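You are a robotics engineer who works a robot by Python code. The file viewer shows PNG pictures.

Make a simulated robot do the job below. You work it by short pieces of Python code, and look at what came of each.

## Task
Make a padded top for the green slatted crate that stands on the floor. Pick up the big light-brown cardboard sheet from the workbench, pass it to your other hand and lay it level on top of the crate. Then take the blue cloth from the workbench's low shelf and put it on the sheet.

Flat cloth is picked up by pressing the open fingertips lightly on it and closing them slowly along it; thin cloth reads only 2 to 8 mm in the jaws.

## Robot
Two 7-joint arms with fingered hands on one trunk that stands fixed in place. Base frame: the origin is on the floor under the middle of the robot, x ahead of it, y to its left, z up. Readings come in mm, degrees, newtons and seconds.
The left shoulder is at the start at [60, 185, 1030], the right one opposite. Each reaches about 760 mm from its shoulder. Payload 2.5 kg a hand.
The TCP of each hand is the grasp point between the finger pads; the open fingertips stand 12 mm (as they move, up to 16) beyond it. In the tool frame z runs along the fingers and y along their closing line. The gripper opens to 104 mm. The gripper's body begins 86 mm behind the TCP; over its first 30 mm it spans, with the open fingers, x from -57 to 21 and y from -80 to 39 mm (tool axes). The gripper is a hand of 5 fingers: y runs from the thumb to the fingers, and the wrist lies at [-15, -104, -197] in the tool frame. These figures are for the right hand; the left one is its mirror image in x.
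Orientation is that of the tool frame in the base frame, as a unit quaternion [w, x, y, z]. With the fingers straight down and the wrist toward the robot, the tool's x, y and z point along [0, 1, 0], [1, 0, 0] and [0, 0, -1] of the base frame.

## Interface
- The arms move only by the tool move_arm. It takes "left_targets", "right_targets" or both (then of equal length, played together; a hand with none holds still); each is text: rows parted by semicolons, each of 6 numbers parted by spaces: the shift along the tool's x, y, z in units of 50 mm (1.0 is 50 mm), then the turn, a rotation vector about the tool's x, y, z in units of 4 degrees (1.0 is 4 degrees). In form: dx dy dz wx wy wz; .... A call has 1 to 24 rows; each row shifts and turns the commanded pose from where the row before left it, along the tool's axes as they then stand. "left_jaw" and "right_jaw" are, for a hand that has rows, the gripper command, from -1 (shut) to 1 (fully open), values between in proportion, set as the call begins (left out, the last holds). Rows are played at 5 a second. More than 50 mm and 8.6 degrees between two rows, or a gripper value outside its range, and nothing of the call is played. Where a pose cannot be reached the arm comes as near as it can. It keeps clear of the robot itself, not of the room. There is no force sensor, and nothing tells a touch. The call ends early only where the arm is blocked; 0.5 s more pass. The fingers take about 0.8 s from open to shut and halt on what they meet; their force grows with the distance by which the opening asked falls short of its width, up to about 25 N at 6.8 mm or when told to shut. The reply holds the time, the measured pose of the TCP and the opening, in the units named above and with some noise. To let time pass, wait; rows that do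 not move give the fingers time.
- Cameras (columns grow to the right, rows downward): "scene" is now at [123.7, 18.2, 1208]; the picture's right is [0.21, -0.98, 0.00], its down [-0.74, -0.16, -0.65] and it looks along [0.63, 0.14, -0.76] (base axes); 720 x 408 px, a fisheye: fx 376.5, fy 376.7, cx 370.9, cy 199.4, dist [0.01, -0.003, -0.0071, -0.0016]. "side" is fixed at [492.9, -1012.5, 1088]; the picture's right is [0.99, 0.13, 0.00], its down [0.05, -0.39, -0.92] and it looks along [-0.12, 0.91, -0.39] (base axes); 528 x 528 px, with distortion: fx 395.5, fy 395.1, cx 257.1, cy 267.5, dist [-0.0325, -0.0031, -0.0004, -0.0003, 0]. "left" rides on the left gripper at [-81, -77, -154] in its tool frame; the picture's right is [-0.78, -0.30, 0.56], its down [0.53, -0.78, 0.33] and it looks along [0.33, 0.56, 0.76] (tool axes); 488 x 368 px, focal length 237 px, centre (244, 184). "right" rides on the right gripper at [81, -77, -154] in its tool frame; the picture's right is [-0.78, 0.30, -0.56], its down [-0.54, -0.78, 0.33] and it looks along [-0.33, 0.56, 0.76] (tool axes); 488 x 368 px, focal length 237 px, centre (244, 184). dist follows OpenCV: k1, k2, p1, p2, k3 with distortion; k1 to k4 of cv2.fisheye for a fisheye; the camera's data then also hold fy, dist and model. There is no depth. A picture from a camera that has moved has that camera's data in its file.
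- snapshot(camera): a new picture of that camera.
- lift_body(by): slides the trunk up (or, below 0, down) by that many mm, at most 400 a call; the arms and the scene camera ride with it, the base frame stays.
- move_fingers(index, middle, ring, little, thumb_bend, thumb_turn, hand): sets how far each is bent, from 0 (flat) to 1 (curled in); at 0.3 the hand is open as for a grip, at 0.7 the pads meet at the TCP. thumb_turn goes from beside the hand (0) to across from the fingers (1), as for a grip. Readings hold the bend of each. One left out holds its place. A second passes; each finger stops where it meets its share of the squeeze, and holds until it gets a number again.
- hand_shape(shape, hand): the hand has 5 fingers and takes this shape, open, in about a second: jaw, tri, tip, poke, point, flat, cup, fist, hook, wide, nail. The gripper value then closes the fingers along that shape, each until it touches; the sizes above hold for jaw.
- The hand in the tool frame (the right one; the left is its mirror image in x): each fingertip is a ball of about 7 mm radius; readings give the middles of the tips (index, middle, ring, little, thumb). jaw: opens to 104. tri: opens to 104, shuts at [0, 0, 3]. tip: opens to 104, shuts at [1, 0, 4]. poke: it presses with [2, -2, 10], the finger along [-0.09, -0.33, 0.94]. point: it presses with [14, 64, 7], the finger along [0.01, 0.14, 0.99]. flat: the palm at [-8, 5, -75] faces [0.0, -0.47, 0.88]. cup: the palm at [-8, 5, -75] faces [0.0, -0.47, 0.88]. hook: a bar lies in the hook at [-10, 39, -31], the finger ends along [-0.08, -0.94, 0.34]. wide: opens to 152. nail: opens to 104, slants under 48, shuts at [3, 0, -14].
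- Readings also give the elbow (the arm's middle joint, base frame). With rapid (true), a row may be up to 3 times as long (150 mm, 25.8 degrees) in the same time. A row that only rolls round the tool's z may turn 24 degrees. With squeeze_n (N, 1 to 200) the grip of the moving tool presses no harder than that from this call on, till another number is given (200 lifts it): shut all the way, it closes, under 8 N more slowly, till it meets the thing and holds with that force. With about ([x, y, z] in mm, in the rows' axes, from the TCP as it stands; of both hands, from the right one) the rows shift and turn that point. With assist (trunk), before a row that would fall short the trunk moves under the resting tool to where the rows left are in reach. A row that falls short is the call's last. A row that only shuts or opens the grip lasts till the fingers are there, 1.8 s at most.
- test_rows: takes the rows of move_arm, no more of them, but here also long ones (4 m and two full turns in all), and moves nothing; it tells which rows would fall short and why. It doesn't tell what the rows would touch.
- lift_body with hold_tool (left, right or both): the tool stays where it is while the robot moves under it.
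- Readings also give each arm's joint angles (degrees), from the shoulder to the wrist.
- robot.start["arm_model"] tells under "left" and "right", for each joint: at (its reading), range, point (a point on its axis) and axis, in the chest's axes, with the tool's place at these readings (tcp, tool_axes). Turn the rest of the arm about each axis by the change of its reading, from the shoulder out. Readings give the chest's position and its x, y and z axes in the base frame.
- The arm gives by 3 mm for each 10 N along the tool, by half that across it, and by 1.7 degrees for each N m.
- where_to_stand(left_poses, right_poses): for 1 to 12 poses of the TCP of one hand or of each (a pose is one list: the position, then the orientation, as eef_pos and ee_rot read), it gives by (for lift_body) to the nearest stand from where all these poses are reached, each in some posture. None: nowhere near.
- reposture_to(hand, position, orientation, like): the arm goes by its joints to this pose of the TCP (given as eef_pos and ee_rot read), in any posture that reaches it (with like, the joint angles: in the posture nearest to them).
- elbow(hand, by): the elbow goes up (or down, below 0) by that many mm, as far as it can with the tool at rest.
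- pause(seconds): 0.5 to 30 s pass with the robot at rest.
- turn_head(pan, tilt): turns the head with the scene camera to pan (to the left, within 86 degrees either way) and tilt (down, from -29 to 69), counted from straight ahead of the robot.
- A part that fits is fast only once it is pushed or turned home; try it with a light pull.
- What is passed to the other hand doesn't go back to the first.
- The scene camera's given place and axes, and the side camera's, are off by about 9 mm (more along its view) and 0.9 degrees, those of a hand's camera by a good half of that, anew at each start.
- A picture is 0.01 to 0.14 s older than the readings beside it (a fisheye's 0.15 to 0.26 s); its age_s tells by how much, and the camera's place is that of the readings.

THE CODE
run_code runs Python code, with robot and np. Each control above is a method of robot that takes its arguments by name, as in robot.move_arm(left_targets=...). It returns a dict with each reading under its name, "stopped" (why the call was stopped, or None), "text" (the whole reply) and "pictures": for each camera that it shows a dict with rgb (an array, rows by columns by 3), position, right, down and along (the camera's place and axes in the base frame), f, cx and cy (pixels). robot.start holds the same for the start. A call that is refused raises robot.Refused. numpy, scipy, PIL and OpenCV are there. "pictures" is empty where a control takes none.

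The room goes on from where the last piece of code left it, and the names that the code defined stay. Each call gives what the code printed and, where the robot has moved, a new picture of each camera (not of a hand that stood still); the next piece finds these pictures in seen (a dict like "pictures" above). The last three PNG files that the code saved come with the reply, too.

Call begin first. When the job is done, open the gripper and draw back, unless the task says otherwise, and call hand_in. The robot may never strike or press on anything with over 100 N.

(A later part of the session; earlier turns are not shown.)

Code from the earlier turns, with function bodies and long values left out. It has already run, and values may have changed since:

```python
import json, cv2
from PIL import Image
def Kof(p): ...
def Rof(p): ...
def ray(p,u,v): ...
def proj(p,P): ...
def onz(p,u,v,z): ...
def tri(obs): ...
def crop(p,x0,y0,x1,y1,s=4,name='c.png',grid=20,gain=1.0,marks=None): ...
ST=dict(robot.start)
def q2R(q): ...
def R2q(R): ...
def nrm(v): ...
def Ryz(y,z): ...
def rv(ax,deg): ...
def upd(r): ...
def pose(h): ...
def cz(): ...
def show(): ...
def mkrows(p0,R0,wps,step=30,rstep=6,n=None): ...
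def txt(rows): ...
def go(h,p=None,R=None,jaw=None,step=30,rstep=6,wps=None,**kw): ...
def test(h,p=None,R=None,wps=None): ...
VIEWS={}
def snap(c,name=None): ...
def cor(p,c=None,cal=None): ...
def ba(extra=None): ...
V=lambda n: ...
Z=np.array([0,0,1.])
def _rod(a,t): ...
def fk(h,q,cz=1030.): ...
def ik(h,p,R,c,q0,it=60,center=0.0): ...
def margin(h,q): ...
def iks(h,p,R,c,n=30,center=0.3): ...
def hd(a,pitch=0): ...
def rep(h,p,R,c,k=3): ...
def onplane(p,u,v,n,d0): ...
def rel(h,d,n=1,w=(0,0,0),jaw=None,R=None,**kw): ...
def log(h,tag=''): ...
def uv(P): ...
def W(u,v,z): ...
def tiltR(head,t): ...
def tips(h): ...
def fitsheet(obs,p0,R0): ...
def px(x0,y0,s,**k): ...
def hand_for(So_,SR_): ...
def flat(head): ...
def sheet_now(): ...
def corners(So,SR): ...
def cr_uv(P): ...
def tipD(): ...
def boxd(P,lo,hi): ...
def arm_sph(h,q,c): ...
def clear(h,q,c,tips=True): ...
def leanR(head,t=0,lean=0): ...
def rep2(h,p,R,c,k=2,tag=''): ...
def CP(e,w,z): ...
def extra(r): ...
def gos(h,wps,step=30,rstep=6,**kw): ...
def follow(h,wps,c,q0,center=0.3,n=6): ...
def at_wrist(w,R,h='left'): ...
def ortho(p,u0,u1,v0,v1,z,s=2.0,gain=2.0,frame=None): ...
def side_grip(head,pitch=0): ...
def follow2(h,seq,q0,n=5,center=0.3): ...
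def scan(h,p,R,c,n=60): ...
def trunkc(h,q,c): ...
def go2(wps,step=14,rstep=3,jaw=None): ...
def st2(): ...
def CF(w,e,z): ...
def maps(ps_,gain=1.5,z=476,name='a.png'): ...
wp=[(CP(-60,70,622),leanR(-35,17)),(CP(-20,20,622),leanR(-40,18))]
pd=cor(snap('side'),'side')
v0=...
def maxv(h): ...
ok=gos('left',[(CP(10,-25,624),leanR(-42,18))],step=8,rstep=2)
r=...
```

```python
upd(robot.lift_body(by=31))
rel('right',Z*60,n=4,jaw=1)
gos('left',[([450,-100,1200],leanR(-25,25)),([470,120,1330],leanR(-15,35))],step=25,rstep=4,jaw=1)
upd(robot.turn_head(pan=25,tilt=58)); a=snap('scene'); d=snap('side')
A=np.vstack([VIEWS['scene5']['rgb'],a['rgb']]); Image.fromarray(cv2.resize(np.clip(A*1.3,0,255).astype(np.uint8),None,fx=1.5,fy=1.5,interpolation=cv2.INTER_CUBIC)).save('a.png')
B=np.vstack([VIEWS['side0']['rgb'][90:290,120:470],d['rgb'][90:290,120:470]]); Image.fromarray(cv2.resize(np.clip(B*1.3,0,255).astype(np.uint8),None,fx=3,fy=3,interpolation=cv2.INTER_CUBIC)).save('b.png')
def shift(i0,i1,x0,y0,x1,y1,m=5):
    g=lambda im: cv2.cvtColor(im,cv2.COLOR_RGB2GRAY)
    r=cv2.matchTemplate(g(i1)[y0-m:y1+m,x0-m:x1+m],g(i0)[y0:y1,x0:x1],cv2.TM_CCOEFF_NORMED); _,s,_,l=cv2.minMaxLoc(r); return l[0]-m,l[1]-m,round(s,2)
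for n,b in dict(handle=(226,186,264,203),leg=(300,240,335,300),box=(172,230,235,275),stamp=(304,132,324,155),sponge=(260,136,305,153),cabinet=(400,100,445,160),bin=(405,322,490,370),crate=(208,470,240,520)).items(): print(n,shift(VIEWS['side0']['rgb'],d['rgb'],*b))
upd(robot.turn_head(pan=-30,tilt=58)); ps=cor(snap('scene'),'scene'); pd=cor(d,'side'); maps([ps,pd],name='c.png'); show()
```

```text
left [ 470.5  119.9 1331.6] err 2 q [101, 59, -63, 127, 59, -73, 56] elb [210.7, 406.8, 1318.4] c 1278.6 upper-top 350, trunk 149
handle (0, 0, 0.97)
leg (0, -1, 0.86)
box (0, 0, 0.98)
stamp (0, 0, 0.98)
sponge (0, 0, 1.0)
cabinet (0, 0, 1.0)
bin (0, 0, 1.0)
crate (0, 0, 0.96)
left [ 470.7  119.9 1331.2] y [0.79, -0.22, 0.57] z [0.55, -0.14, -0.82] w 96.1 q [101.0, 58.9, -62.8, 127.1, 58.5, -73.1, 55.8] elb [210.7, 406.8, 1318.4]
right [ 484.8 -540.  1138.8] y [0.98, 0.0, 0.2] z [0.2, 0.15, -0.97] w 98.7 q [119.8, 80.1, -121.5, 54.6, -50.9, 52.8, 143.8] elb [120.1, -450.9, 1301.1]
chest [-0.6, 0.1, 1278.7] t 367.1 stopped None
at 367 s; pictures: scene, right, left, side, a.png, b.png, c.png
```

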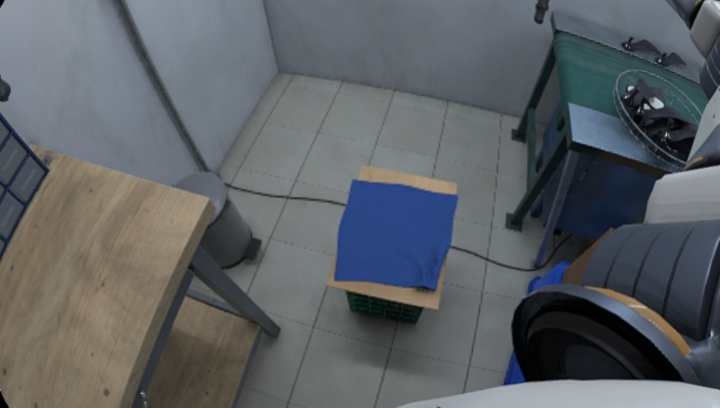

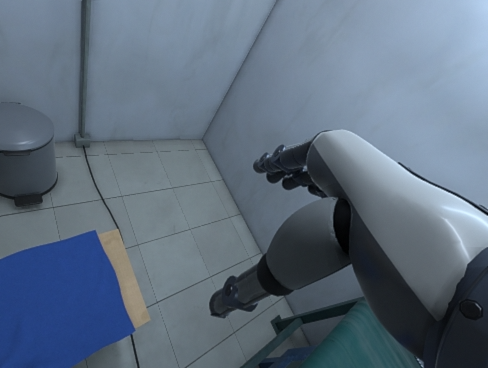

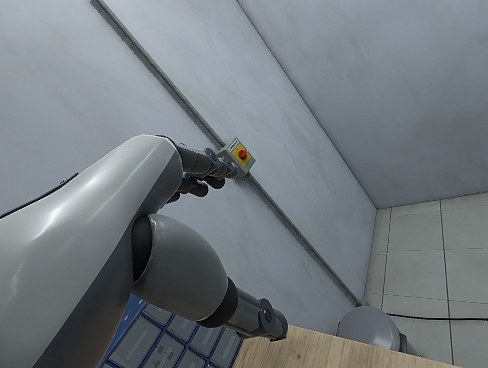

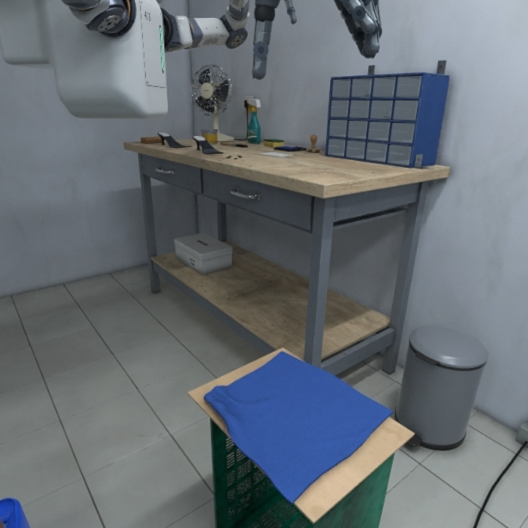

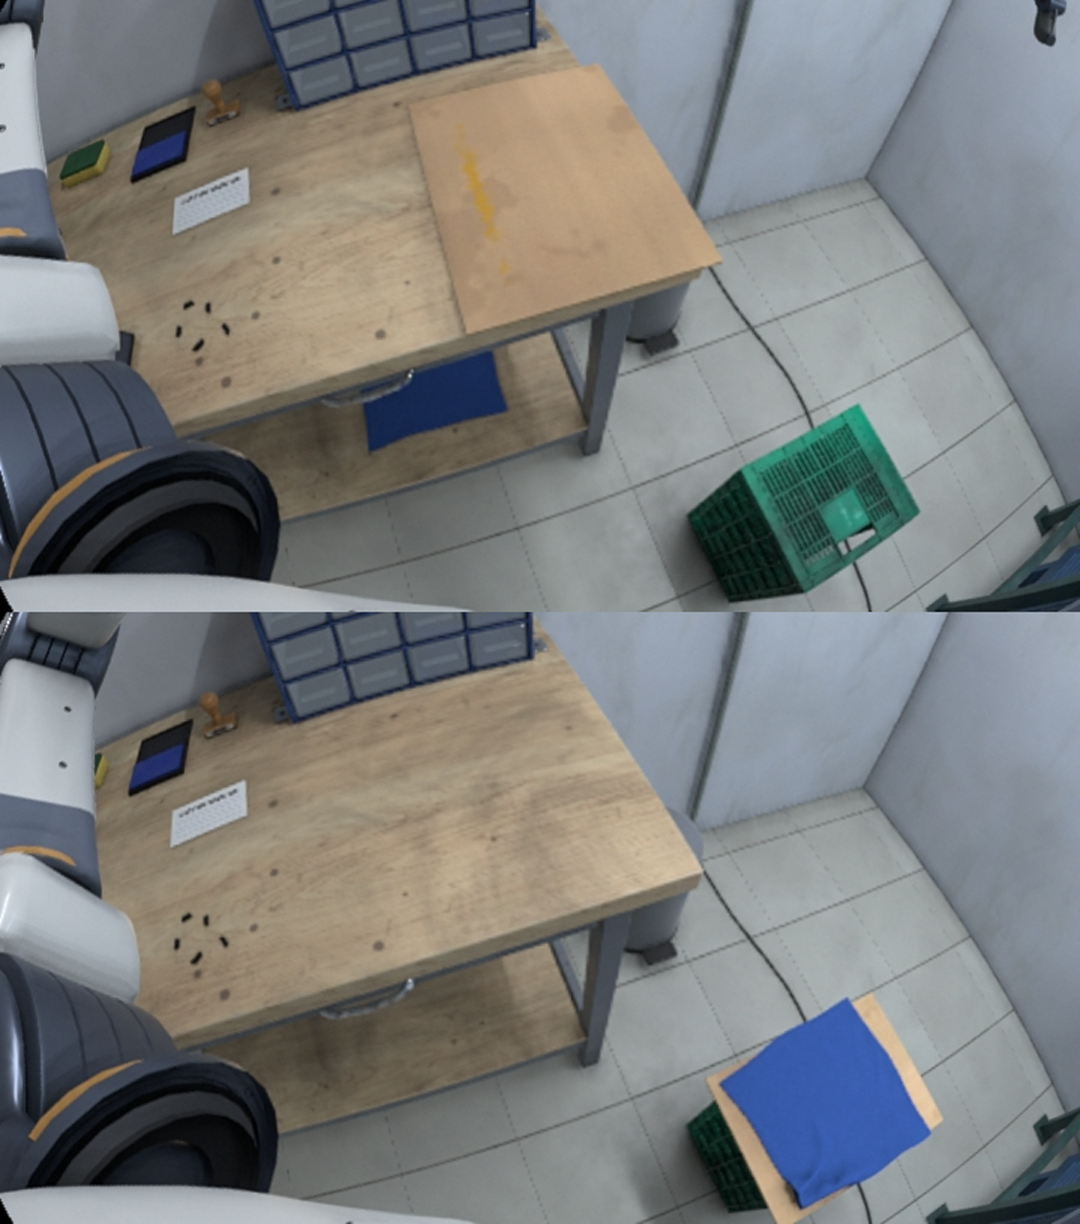

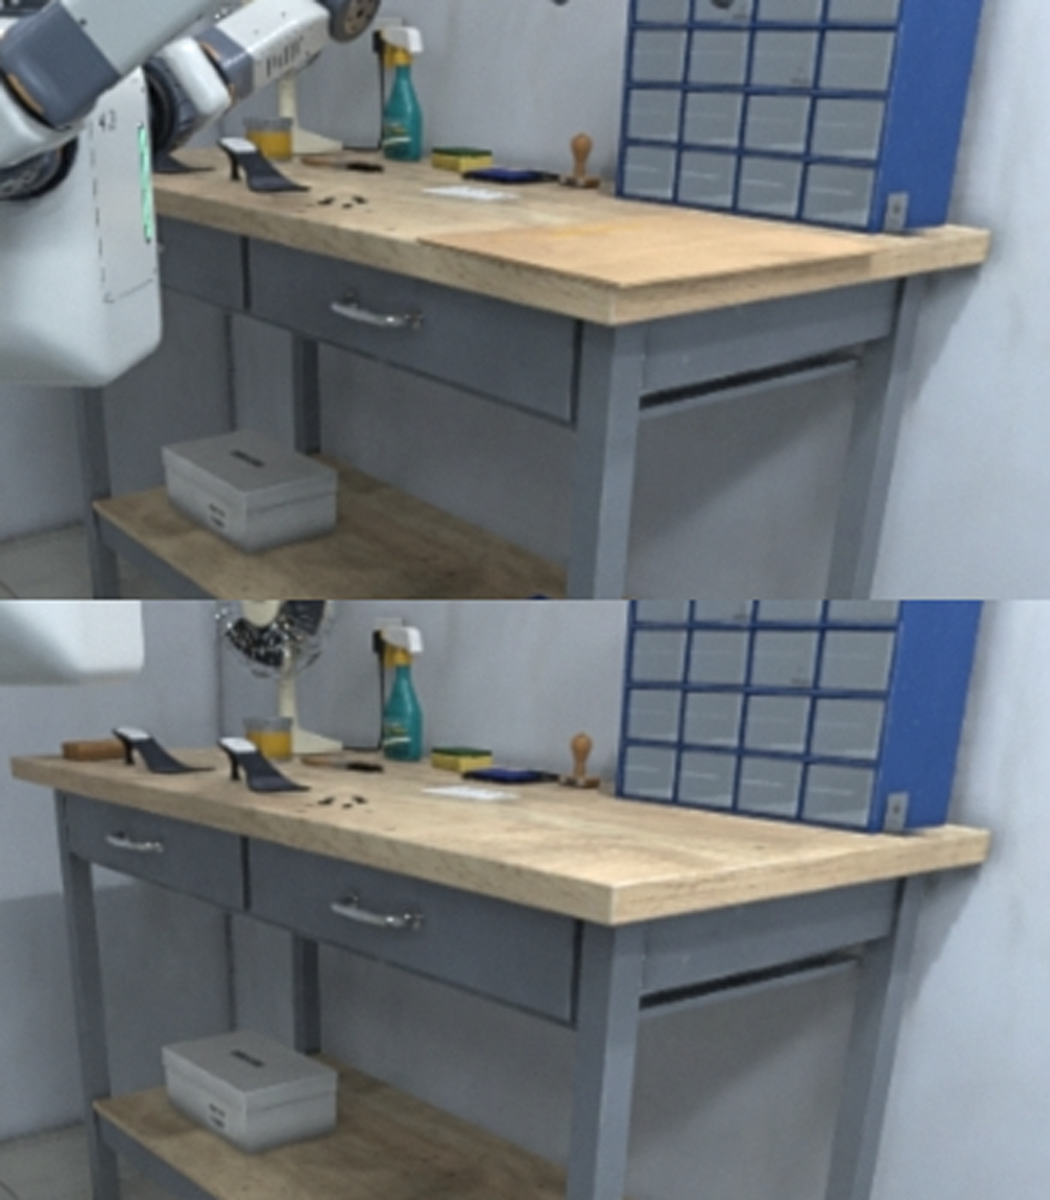

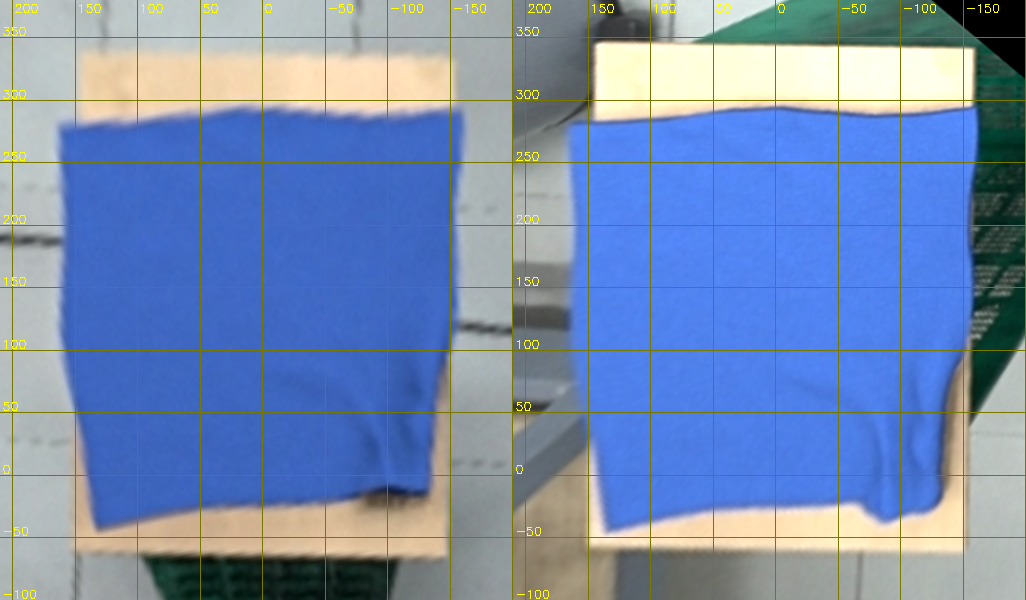

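Request:
hand_in()

```text
Handed in.
```

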